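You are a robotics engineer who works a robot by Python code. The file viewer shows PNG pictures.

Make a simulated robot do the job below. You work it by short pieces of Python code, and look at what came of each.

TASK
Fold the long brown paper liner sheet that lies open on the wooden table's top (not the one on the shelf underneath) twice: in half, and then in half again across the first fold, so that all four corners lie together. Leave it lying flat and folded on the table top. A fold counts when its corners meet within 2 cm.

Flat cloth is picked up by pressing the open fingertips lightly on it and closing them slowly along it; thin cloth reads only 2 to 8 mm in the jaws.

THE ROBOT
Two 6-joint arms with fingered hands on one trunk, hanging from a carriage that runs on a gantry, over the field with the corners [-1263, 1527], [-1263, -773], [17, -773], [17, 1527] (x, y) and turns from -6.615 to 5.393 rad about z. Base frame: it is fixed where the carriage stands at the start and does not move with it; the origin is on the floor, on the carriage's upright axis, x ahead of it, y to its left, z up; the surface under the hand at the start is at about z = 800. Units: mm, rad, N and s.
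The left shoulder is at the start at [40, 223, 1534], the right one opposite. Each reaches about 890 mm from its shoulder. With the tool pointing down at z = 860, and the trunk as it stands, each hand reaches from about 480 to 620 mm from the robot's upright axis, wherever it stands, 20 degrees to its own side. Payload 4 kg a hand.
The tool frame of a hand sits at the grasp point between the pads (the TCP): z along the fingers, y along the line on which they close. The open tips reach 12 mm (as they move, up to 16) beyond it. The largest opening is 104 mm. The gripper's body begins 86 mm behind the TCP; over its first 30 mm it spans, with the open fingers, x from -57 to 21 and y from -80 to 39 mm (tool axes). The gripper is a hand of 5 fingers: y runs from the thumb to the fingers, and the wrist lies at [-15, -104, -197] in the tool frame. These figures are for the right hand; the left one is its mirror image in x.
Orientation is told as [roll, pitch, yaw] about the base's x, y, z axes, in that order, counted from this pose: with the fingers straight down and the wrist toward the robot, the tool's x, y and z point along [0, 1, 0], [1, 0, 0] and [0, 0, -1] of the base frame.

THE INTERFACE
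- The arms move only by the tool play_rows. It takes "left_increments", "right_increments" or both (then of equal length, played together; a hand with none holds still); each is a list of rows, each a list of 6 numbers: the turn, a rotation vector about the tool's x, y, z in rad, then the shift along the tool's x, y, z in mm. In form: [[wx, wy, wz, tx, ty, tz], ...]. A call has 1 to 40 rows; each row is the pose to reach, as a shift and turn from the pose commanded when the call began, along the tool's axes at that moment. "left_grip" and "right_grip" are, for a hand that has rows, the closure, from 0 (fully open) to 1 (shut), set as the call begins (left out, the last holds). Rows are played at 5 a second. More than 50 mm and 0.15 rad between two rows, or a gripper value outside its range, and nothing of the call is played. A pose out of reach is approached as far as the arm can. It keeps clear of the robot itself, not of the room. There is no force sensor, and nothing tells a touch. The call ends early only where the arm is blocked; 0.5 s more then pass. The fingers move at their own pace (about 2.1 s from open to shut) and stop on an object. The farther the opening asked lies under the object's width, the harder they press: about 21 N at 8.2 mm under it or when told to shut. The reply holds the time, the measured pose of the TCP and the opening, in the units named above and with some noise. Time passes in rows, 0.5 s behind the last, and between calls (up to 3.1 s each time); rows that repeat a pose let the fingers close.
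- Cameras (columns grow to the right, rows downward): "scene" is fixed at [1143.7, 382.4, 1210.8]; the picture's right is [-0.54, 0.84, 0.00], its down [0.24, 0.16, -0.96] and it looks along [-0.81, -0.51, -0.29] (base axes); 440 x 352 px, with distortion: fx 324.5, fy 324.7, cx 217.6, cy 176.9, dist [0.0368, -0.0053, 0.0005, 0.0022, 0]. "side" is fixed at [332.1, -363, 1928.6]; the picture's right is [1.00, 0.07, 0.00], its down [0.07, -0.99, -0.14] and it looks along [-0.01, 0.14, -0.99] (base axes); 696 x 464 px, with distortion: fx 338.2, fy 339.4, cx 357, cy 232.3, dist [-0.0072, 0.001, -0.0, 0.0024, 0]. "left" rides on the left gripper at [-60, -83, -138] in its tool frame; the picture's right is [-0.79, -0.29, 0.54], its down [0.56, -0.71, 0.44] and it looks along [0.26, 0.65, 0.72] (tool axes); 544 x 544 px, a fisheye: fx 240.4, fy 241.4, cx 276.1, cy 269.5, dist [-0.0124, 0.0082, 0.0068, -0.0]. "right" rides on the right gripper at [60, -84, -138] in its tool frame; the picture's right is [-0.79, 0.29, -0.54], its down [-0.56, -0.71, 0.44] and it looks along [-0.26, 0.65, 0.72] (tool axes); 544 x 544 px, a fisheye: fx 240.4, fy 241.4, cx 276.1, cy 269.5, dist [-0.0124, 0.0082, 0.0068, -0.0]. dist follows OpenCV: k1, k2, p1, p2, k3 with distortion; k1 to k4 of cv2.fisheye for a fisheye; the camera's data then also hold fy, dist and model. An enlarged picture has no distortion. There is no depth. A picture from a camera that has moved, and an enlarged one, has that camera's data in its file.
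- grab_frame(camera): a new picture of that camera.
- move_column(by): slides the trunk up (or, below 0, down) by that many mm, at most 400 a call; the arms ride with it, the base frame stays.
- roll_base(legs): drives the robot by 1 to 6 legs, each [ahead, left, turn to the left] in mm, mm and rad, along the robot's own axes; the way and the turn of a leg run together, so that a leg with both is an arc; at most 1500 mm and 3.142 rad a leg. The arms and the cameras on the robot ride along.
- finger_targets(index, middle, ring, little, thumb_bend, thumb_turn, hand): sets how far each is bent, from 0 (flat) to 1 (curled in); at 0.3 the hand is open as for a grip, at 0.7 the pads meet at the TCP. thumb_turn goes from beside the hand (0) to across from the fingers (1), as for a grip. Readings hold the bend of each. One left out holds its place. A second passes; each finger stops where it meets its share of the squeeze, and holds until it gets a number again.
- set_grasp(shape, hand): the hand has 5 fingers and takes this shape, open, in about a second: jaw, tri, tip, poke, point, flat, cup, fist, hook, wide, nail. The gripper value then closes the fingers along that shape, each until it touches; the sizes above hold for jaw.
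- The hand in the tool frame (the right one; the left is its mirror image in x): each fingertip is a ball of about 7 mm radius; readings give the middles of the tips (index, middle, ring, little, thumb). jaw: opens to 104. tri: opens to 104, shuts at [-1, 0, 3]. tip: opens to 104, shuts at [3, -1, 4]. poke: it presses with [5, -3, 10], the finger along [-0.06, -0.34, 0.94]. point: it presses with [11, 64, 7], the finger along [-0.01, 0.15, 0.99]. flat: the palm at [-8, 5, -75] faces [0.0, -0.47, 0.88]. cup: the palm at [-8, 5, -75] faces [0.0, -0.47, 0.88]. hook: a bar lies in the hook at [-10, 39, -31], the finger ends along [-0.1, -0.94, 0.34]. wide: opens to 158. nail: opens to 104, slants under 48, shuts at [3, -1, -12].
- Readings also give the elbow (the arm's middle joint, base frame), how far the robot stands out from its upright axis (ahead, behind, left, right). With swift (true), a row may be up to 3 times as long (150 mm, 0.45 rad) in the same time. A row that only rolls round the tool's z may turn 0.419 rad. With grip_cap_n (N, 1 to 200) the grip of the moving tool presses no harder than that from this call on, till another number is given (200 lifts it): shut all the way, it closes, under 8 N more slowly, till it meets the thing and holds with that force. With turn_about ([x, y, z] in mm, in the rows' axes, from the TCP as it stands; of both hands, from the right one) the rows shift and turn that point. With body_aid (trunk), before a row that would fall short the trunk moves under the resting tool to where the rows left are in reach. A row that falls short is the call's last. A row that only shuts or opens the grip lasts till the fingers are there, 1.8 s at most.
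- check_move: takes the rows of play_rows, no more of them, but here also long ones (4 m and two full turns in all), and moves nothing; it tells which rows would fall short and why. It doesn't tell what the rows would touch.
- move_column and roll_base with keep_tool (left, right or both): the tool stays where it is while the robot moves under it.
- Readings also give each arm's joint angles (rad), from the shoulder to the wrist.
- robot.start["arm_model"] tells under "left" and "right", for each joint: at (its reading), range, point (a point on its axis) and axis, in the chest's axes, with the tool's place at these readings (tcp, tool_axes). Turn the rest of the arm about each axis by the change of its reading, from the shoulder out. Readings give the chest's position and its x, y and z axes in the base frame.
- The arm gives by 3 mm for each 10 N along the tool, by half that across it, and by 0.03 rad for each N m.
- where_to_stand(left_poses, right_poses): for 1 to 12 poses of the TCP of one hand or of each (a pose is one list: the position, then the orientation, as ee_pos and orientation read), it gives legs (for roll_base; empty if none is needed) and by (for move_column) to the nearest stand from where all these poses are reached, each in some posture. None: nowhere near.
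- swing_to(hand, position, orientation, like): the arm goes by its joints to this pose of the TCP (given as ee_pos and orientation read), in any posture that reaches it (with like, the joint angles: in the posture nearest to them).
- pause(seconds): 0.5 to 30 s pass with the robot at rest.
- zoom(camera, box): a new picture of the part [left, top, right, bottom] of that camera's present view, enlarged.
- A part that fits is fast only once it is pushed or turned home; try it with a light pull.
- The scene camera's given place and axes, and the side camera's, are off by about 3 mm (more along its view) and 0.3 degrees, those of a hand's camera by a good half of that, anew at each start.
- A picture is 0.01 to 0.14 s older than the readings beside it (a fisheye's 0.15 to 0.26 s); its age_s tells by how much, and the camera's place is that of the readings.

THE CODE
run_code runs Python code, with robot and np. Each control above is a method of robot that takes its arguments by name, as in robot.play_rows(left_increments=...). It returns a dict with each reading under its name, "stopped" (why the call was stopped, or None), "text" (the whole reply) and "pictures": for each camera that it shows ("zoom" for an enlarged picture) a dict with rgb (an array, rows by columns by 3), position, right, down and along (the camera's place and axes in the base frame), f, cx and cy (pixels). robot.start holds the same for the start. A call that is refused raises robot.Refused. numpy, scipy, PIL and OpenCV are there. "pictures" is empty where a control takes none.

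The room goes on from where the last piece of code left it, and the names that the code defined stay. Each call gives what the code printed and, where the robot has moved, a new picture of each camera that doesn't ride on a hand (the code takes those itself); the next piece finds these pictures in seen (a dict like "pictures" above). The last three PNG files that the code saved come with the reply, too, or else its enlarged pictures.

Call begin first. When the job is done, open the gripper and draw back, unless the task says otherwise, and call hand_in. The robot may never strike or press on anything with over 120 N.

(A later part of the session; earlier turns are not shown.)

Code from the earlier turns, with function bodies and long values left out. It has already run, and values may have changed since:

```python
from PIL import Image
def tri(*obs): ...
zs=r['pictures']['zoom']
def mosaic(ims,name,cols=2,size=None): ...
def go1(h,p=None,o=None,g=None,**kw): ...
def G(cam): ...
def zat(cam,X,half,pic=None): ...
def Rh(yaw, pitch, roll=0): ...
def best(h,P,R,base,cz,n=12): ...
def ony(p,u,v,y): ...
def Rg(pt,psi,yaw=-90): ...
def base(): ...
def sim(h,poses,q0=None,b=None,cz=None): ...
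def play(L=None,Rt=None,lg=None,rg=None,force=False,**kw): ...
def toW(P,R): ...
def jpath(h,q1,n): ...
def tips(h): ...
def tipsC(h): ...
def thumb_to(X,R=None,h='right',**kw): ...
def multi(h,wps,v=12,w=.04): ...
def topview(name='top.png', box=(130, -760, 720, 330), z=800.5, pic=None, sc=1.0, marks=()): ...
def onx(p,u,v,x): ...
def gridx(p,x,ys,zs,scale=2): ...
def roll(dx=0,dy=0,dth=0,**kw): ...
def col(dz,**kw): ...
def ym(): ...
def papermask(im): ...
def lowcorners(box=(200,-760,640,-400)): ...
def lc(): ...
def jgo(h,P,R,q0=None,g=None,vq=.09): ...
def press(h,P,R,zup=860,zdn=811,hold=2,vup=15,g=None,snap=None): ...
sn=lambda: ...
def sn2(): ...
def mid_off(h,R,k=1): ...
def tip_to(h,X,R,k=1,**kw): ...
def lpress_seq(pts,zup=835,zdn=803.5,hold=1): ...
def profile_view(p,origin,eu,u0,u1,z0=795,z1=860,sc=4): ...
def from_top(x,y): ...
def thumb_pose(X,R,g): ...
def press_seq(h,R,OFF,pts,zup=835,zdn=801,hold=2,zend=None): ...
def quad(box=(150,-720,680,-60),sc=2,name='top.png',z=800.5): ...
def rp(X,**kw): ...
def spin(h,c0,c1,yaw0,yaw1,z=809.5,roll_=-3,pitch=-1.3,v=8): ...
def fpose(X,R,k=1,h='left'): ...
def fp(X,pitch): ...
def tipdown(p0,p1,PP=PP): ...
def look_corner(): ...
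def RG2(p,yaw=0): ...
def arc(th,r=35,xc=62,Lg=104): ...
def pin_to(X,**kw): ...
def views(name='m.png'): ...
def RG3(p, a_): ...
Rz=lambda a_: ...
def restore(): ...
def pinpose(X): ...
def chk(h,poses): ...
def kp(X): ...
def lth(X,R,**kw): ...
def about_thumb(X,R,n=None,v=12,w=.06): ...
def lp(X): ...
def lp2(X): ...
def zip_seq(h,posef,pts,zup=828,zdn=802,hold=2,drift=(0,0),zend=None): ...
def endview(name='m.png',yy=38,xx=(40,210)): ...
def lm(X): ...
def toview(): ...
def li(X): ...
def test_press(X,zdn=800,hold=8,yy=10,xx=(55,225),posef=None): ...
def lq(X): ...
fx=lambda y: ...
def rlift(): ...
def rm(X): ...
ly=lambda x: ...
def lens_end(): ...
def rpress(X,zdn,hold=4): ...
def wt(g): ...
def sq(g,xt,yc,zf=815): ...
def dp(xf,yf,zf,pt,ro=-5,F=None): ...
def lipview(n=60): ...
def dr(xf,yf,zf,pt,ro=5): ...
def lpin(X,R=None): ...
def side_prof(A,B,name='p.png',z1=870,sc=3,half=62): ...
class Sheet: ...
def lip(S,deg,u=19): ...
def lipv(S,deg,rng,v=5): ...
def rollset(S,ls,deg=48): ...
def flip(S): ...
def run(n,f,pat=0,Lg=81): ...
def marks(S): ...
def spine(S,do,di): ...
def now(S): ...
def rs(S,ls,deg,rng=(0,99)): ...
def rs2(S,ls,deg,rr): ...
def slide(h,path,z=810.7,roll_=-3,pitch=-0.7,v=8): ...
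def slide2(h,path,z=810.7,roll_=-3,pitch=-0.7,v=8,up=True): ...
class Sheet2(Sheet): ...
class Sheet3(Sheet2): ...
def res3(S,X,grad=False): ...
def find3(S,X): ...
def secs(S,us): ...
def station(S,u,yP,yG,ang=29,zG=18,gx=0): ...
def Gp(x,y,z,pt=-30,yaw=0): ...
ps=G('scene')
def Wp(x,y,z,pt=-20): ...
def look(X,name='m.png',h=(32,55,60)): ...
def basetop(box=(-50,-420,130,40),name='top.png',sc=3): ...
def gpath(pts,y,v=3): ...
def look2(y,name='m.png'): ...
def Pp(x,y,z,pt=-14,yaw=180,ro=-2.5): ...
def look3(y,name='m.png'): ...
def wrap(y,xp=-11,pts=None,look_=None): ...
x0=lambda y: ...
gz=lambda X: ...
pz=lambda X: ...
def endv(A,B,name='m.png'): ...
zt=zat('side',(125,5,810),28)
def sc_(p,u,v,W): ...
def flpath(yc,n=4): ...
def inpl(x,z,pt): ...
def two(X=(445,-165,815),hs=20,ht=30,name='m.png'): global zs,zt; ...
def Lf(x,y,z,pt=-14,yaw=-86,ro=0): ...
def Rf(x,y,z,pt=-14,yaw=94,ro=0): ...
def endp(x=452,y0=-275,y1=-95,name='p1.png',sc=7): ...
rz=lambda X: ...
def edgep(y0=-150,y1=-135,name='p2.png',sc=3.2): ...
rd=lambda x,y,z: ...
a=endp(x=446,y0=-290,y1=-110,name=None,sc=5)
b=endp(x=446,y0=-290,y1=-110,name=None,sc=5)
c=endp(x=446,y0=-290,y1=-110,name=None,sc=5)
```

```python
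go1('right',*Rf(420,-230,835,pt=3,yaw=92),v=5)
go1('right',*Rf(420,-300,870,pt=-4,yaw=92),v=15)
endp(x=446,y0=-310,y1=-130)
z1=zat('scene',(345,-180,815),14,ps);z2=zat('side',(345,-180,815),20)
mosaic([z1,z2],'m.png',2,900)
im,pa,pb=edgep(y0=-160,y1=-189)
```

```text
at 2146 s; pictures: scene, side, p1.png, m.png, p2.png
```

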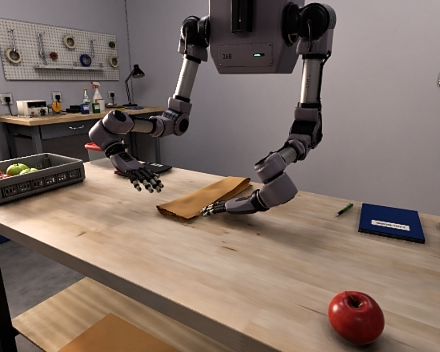

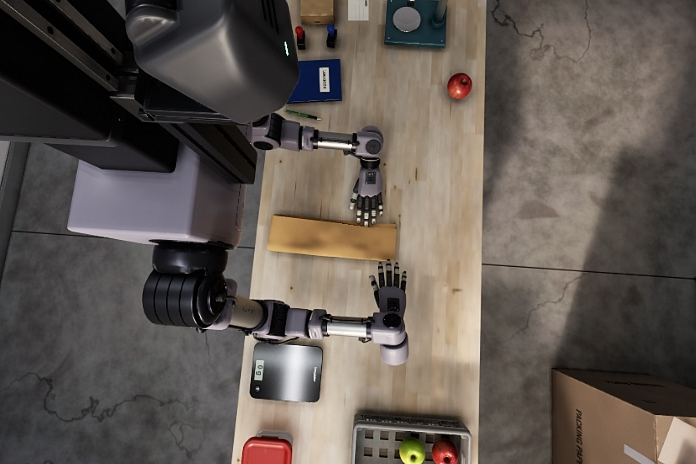

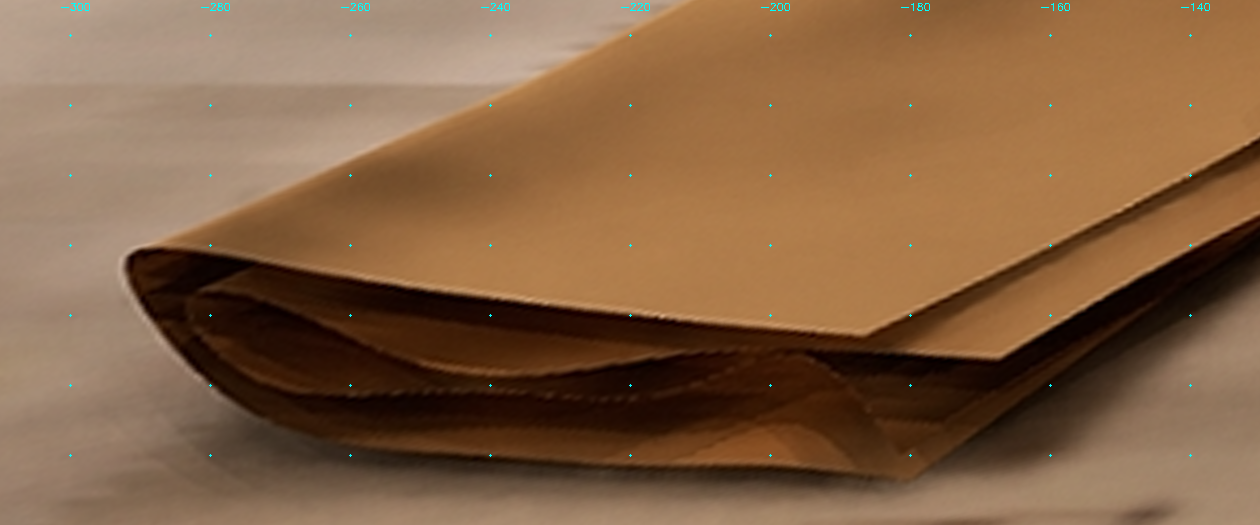

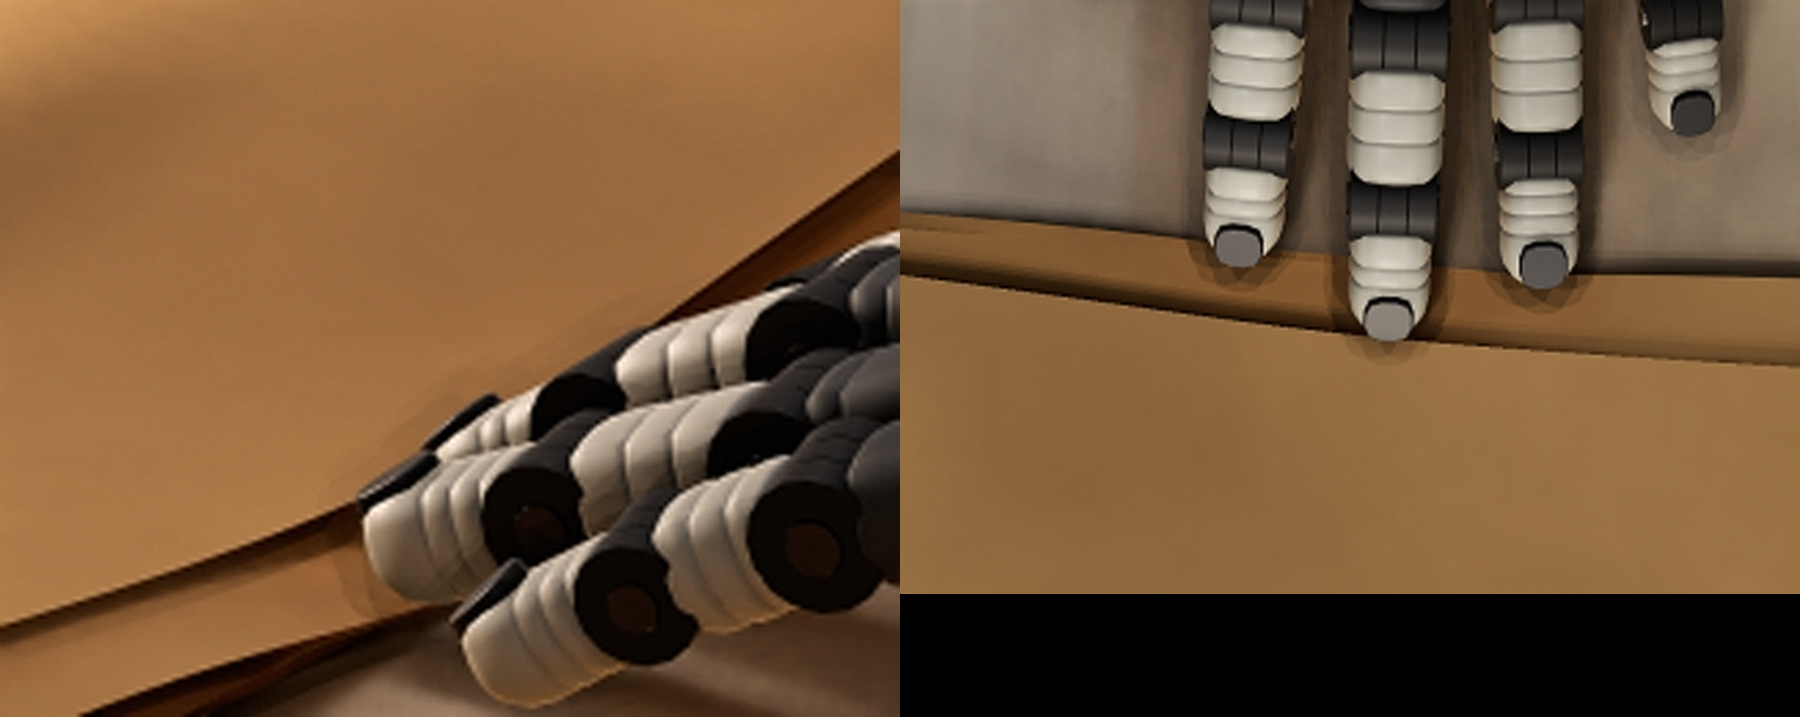

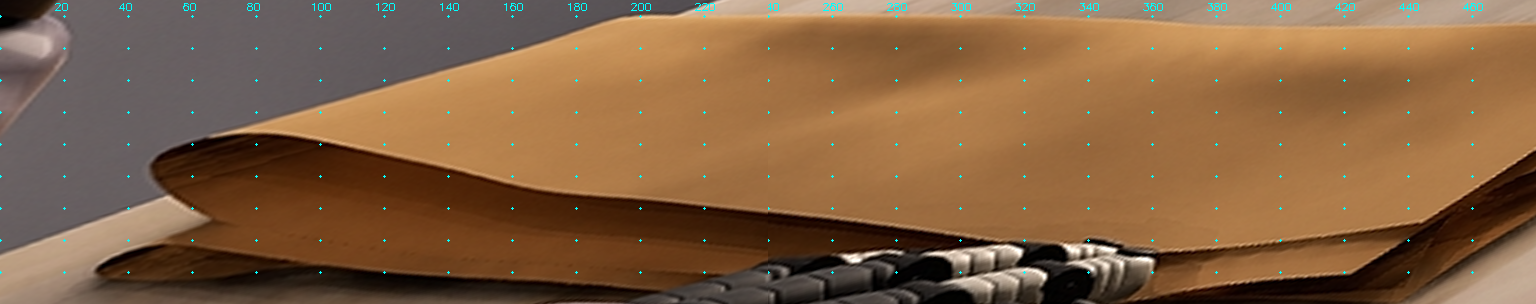

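```python
go1('left',*Lf(345,-174,812,yaw=-88),v=3)
go1('left',*Lf(345,-160,824,yaw=-88),v=4)
go1('left',*Lf(380,-40,875,yaw=-88),v=25)
endp(x=444,y0=-310,y1=-130)
two((440,-215,815),hs=22,ht=32)
im,pa,pb=edgep(y0=-160,y1=-189)
```

```text
at 2151 s; pictures: scene, side, p1.png, m.png, p2.png
```

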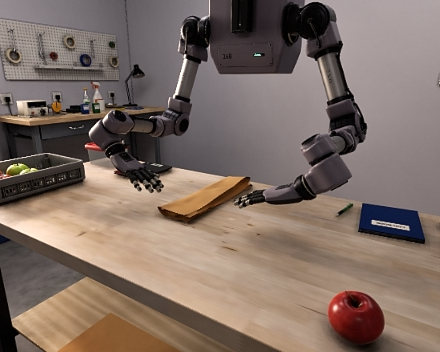

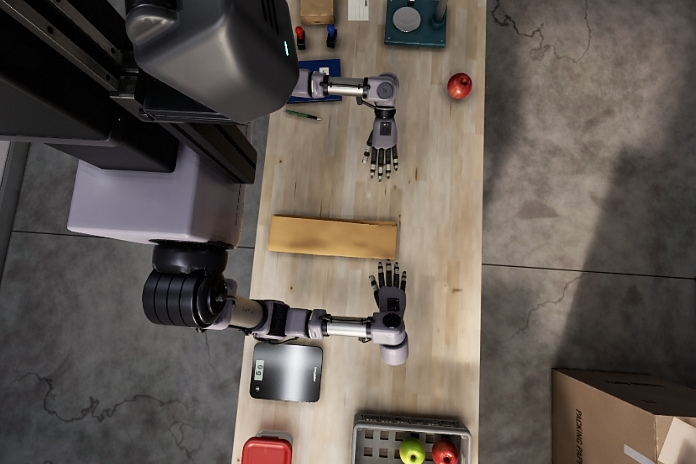

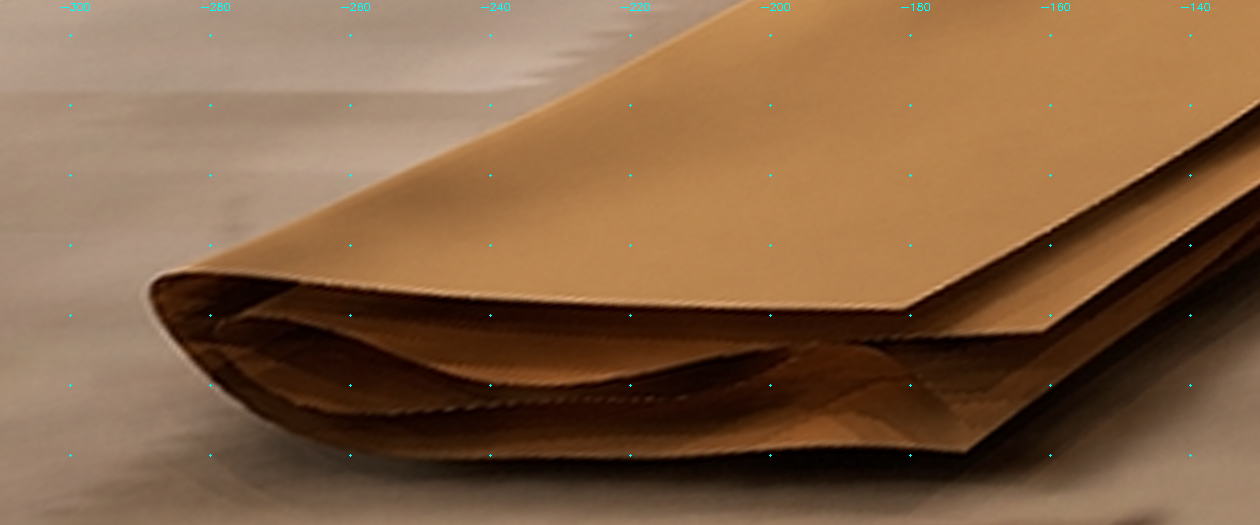

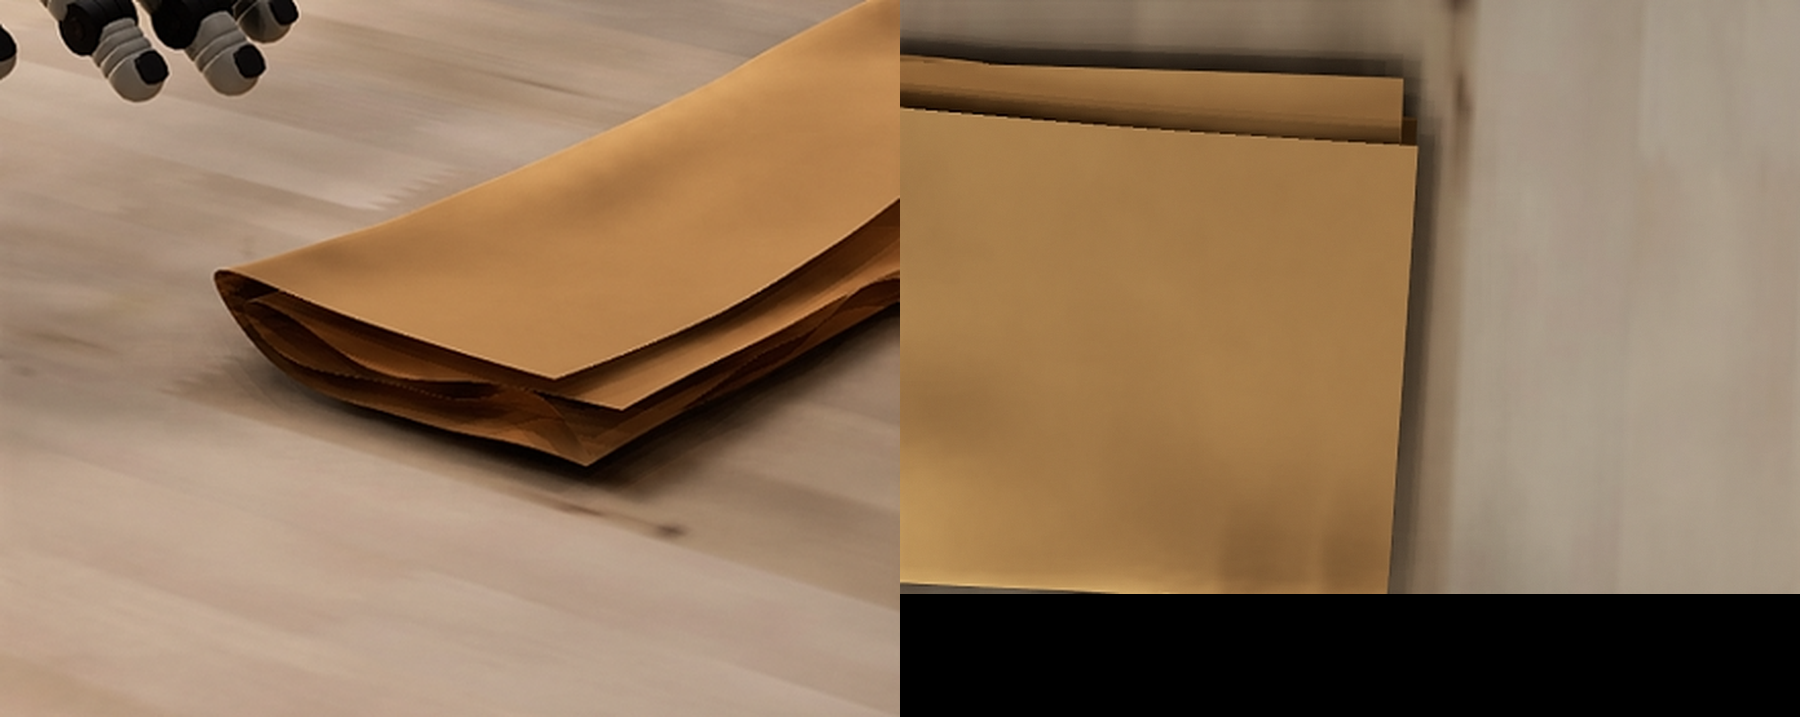

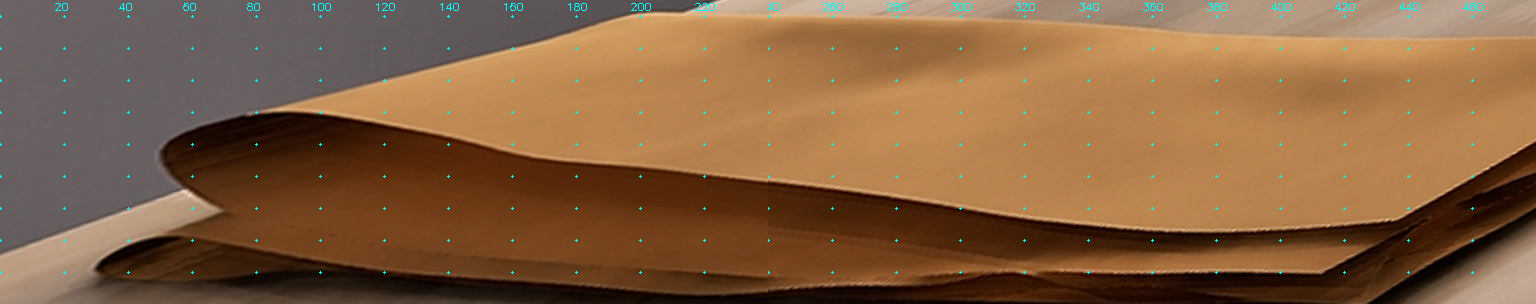

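```python
def cor(*uvs):
    out=[]
    for (a,b),(c,d) in uvs:
        k1=zs['rgb'].shape[1]/900;k2=zt['rgb'].shape[1]/900
        X,e=tri((zs,(a+.5)*k1-.5,(b+.5)*k1-.5),(zt,(c-900+.5)*k2-.5,(d+.5)*k2-.5));out.append(X);print(X.round(1),np.round(e,1))
    out=np.array(out);D=np.linalg.norm(out[:,None]-out[None],axis=2);print(D.round(1));return out
C=cor(((555,379),(1417,146)),((622,409),(1403,79)),((587,465),(1416,117)))
z1=zat('scene',(435,-175,810),11,ps);z2=zat('scene',(360,-165,810),14,ps)
def bright(p,g=0.55):
    q=dict(p);q['rgb']=(255*(p['rgb']/255.)**g).astype(np.uint8);return q
mosaic([bright(z1),bright(z2)],'m.png',2,900)
c=G('left');z3=zat('left',(380,-168,810),60,c)
Image.fromarray(bright(z3)['rgb']).resize((1100,1100),Image.LANCZOS).save('p1.png')
```

```text
[ 450.2 -177.   824.4] [0.8 0.8]
[ 446.6 -160.3  819.3] [0.9 0.9]
[ 451.7 -166.9  805.4] [0.7 0.7]
[[ 0.  17.8 21.5]
 [17.8  0.  16.2]
 [21.5 16.2  0. ]]
at 2151 s; pictures: m.png, p1.png
```

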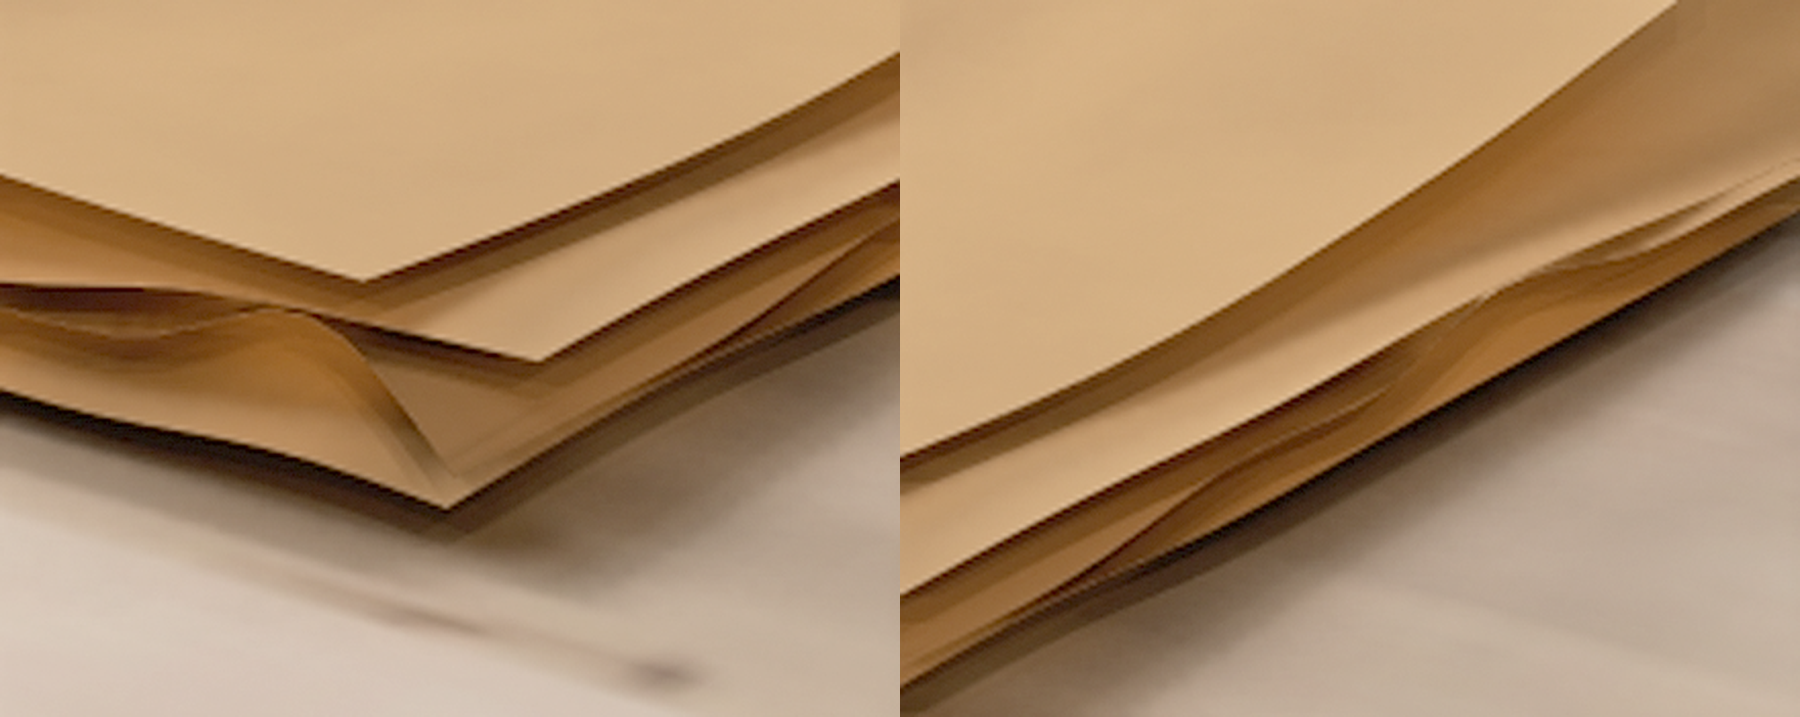

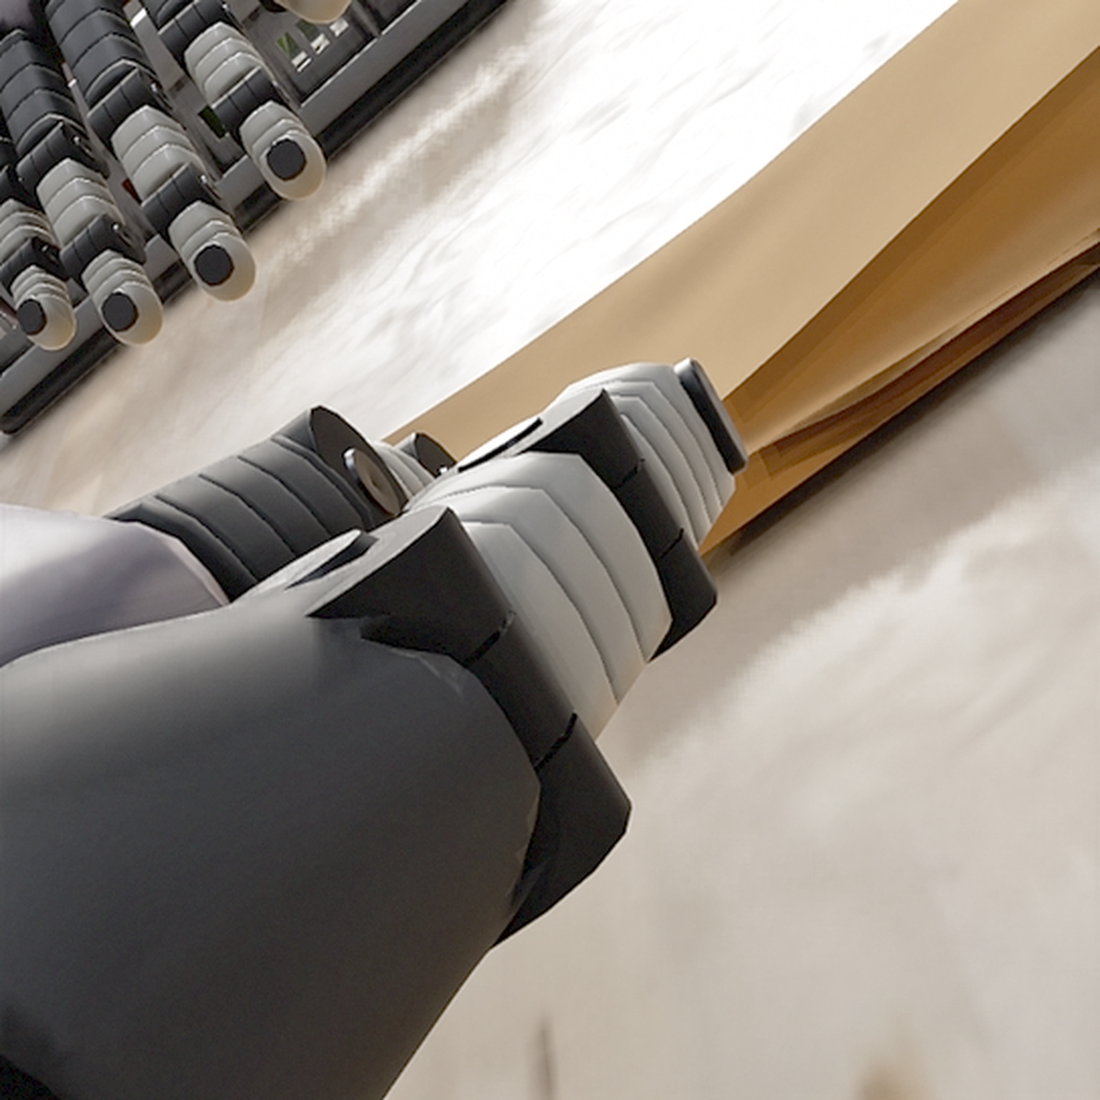

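```python
def endb(x=447,y0=-310,y1=-130,sc=5,name=None):
    im=endp(x=x,y0=y0,y1=y1,name=None,sc=sc);im=(255*(im/255.)**0.65).astype(np.uint8)
    if name: Image.fromarray(im).save(name)
    return im
go1('left',*Lf(424,-120,830,pt=-15,yaw=-93),v=25)
go1('left',*Lf(424,-144,807,pt=-15,yaw=-93),v=5)
go1('right',*Rf(412,-278,850,pt=-6,yaw=88),v=10,w=.06)
ims=[]
for z in (826,819,813):
    go1('right',*Rf(412,-277,z,pt=-6,yaw=88),v=3)
    ims.append(endb())
Image.fromarray(np.vstack(ims)).save('p1.png')
print(tips('right').round(1));print(tips('left').round(1))
```

```text
[[ 387.7 -286.2  818.4]
 [ 413.1 -277.4  813.5]
 [ 437.4 -285.9  817. ]
 [ 462.1 -312.7  824.1]
 [ 362.  -326.8  835.3]]
[[ 398.4 -131.8  808.1]
 [ 422.6 -144.6  804.8]
 [ 448.4 -136.1  809.2]
 [ 474.2 -112.8  813.4]
 [ 375.2  -85.4  819.3]]
at 2159 s; pictures: scene, side, p1.png
```

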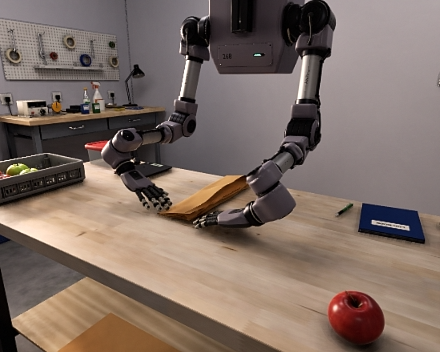

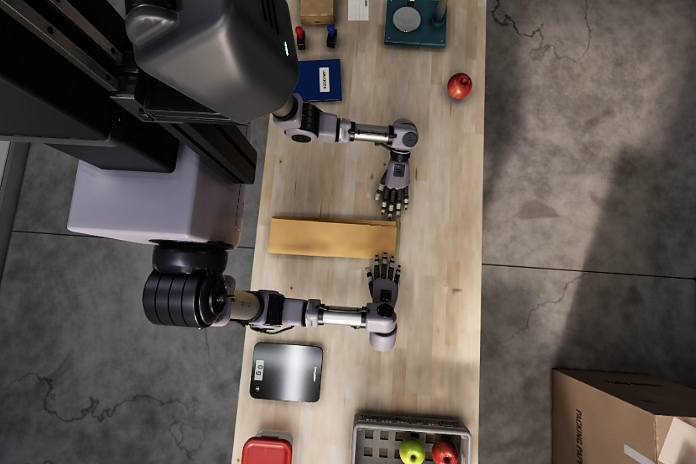

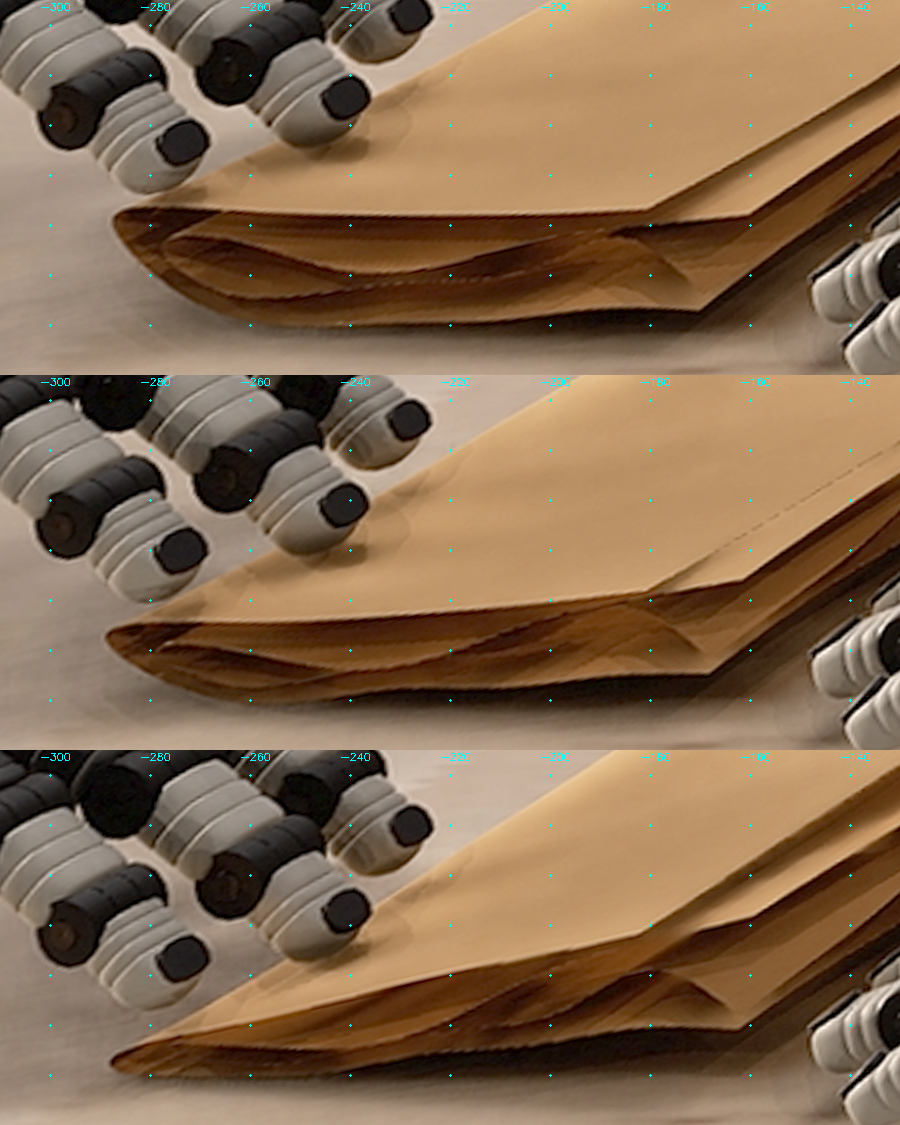

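```python
go1('right',*Rf(412,-277,809.5,pt=-6,yaw=88),v=2)
ims=[endb(x=450)]
go1('left',*Lf(428,-155,806.5,pt=-15,yaw=-93),v=2)
ims.append(endb(x=450))
go1('left',*Lf(428,-162,806.5,pt=-15,yaw=-93),v=2)
ims.append(endb(x=450))
Image.fromarray(np.vstack(ims)).save('p1.png')
two((430,-175,815),hs=14,ht=28);mosaic([bright(zs,.7),zt],'m.png',2,900)
print(tips('left').round(1))
```

```text
[[ 404.4 -149.8  807.9]
 [ 429.3 -161.9  806.2]
 [ 454.4 -154.2  809.1]
 [ 480.2 -130.8  813.1]
 [ 381.3 -103.3  818.8]]
at 2165 s; pictures: scene, side, p1.png, m.png
```

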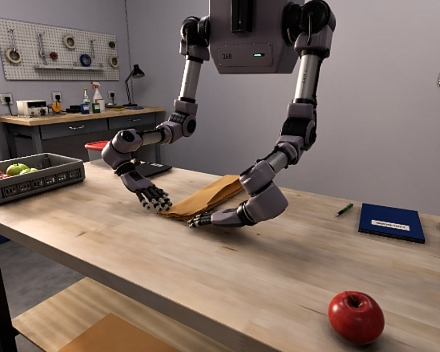

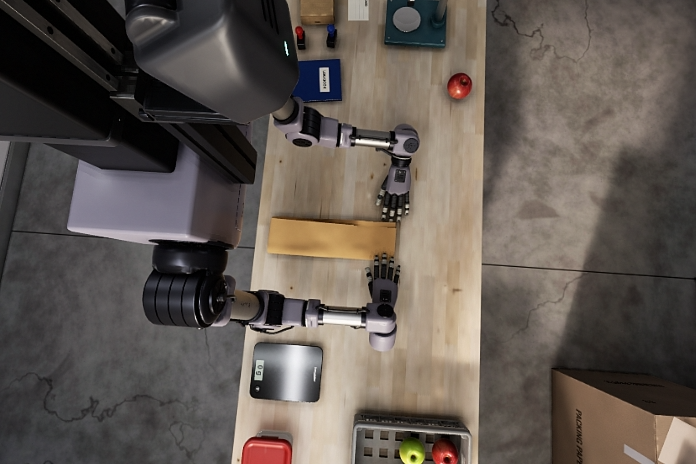

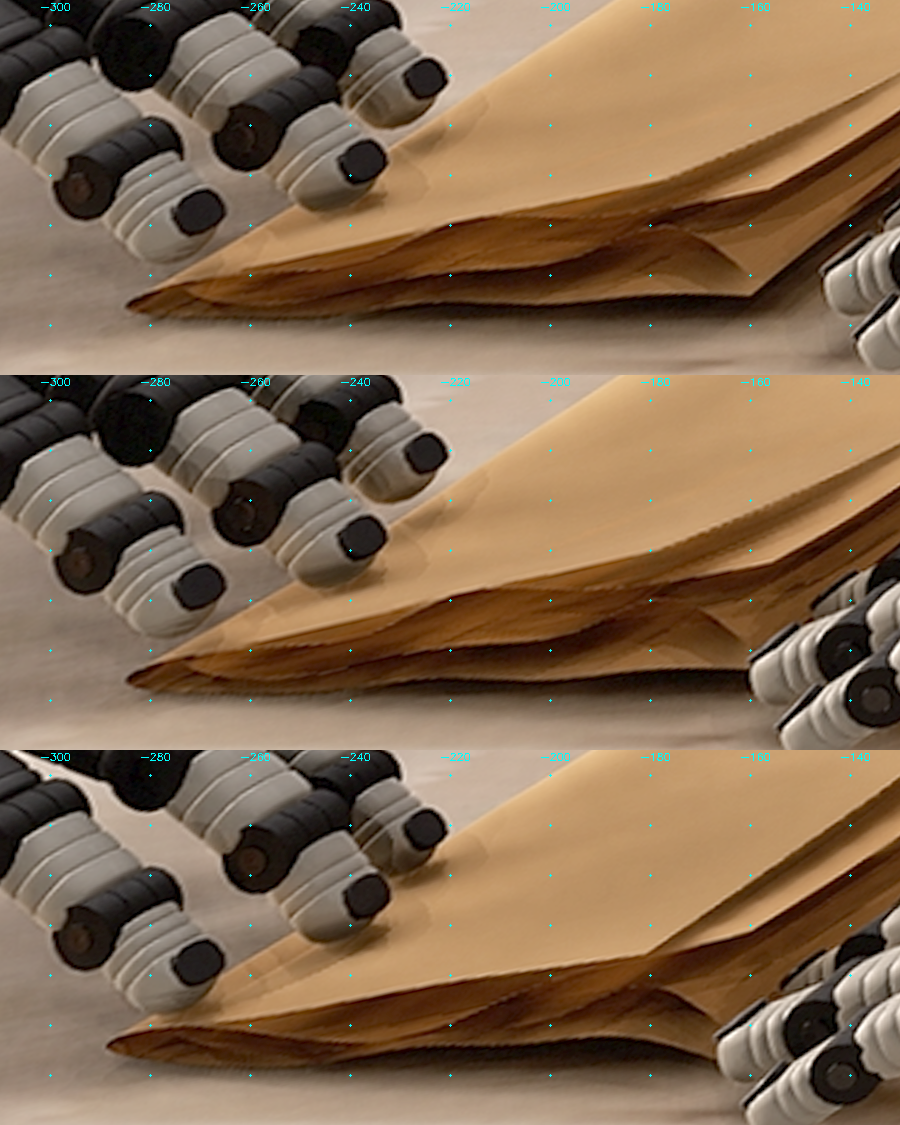

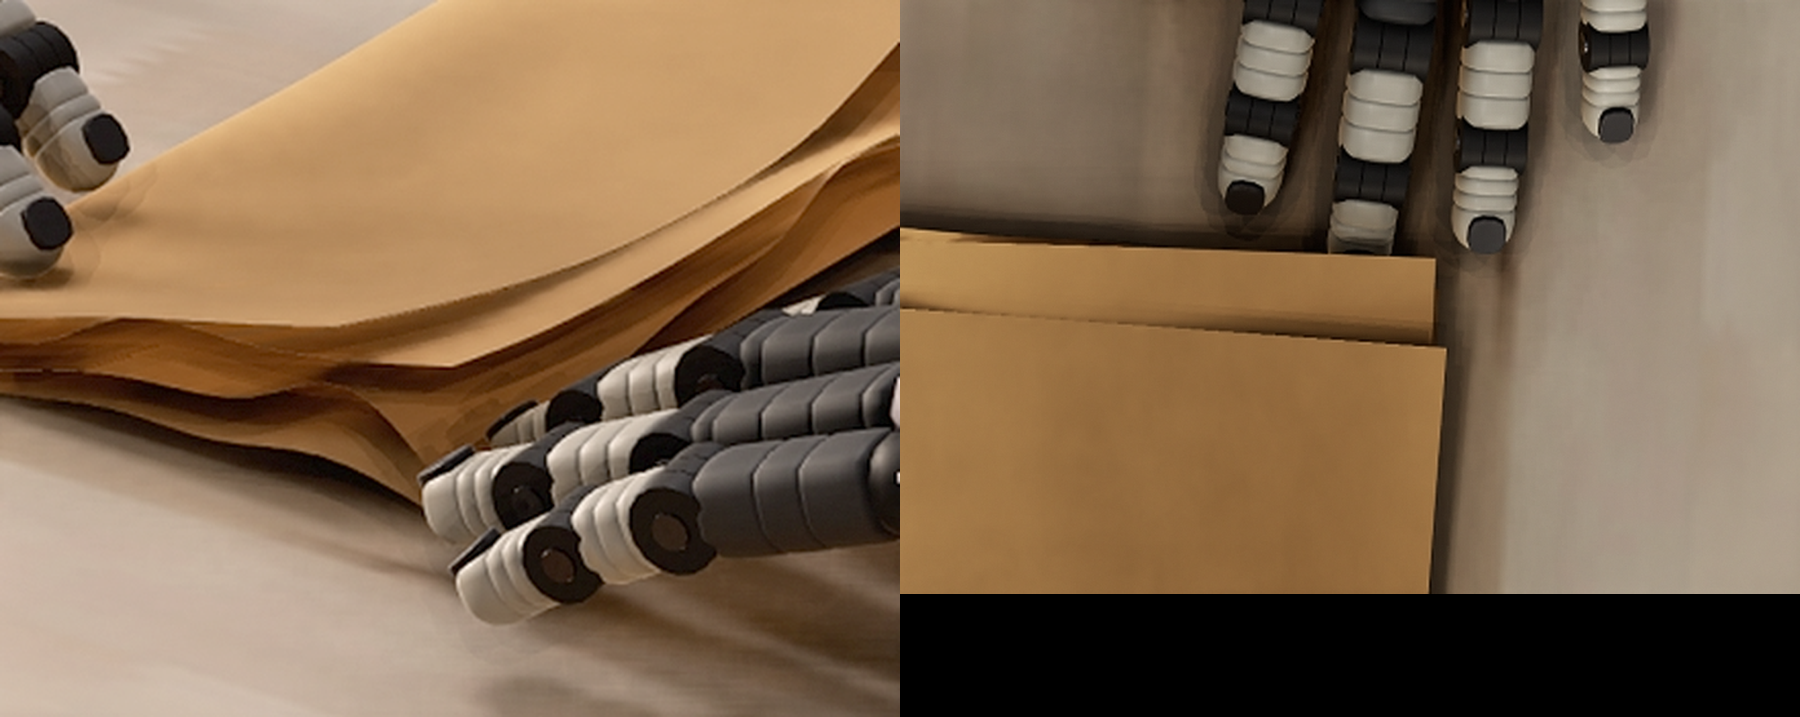

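```python
go1('left',*Lf(428,-145,807,pt=-15,yaw=-93),v=3)
ims=[endb(x=449)]
go1('right',*Rf(412,-277,815,pt=-6,yaw=88),v=2)
ims.append(endb(x=449))
go1('right',*Rf(412,-277,836,pt=-6,yaw=88),v=4)
go1('right',*Rf(412,-310,865,pt=-6,yaw=88),v=12)
ims.append(endb(x=449))
Image.fromarray(np.vstack(ims)).save('p1.png')
two((440,-205,815),hs=22,ht=32);mosaic([bright(zs,.7),zt],'m.png',2,900)
```

```text
at 2171 s; pictures: scene, side, p1.png, m.png
```

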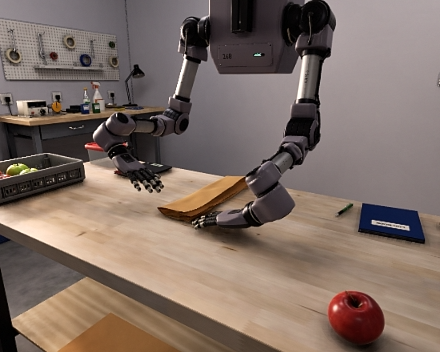

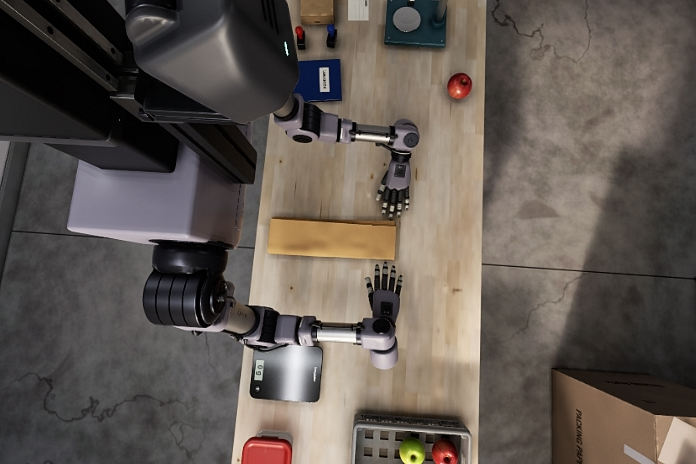

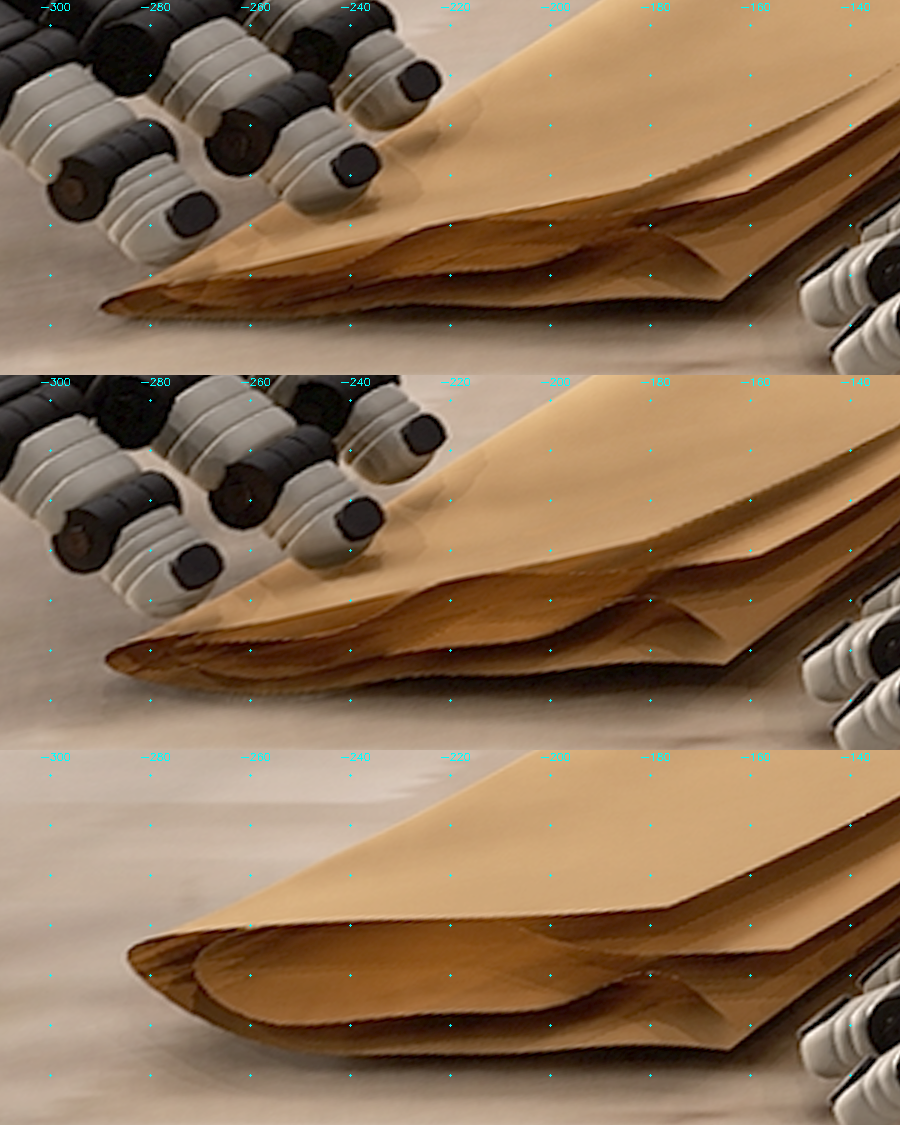

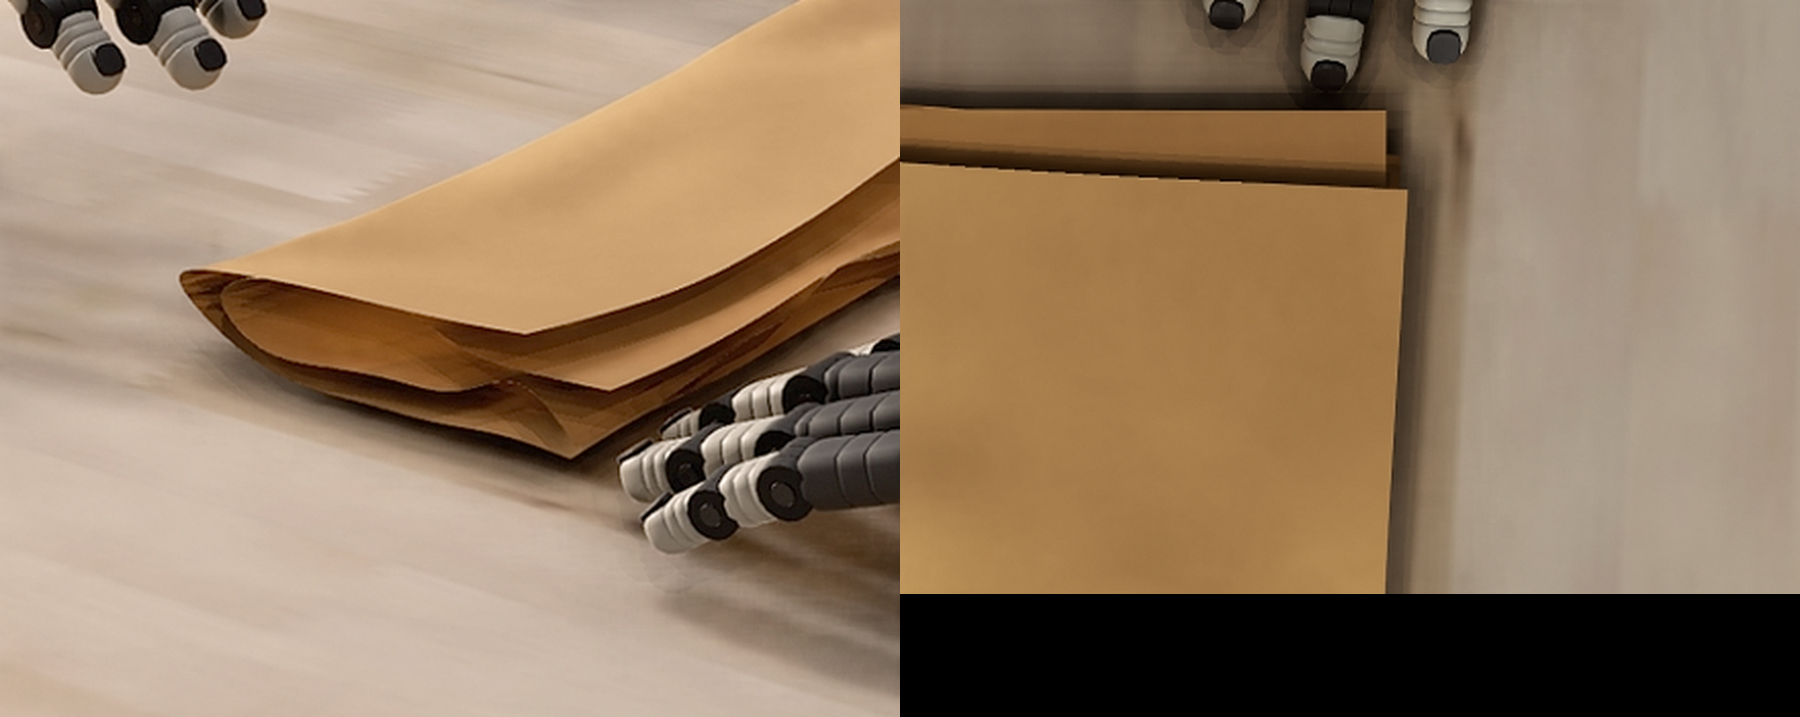

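```python
go1('left',*Lf(428,-120,815,pt=-15,yaw=-93),v=8)
go1('left',*Lf(400,-30,875,yaw=-88),v=25)
go1('right',*Rf(420,-234,860,pt=0,yaw=88),v=15,w=.06)
go1('right',*Rf(420,-234,822,pt=0,yaw=88),v=7)
go1('right',*Rf(420,-234,807,pt=0,yaw=88),v=3)
ims=[endb(x=449)]
go1('right',*Rf(420,-234,845,pt=0,yaw=88),v=5)
ims.append(endb(x=449))
go1('right',*Rf(422,-180,845,pt=-6,yaw=90),v=12)
go1('right',*Rf(422,-180,820,pt=-6,yaw=90),v=6)
go1('right',*Rf(422,-180,803,pt=-6,yaw=90),v=3)
ims.append(endb(x=449));print(tips('right').round(1))
go1('right',*Rf(422,-180,845,pt=-6,yaw=90),v=4)
go1('right',*Rf(422,-260,880,pt=-6,yaw=90),v=15)
ims.append(endb(x=449))
Image.fromarray(np.vstack(ims)).save('p1.png')
two((440,-205,815),hs=22,ht=32);mosaic([bright(zs,.7),zt],'m.png',2,900)
```

```text
[[ 397.8 -189.   810.1]
 [ 423.6 -177.3  808.1]
 [ 447.3 -186.6  808.6]
 [ 471.7 -213.   816.3]
 [ 373.7 -230.7  826.9]]
at 2190 s; pictures: scene, side, p1.png, m.png
```

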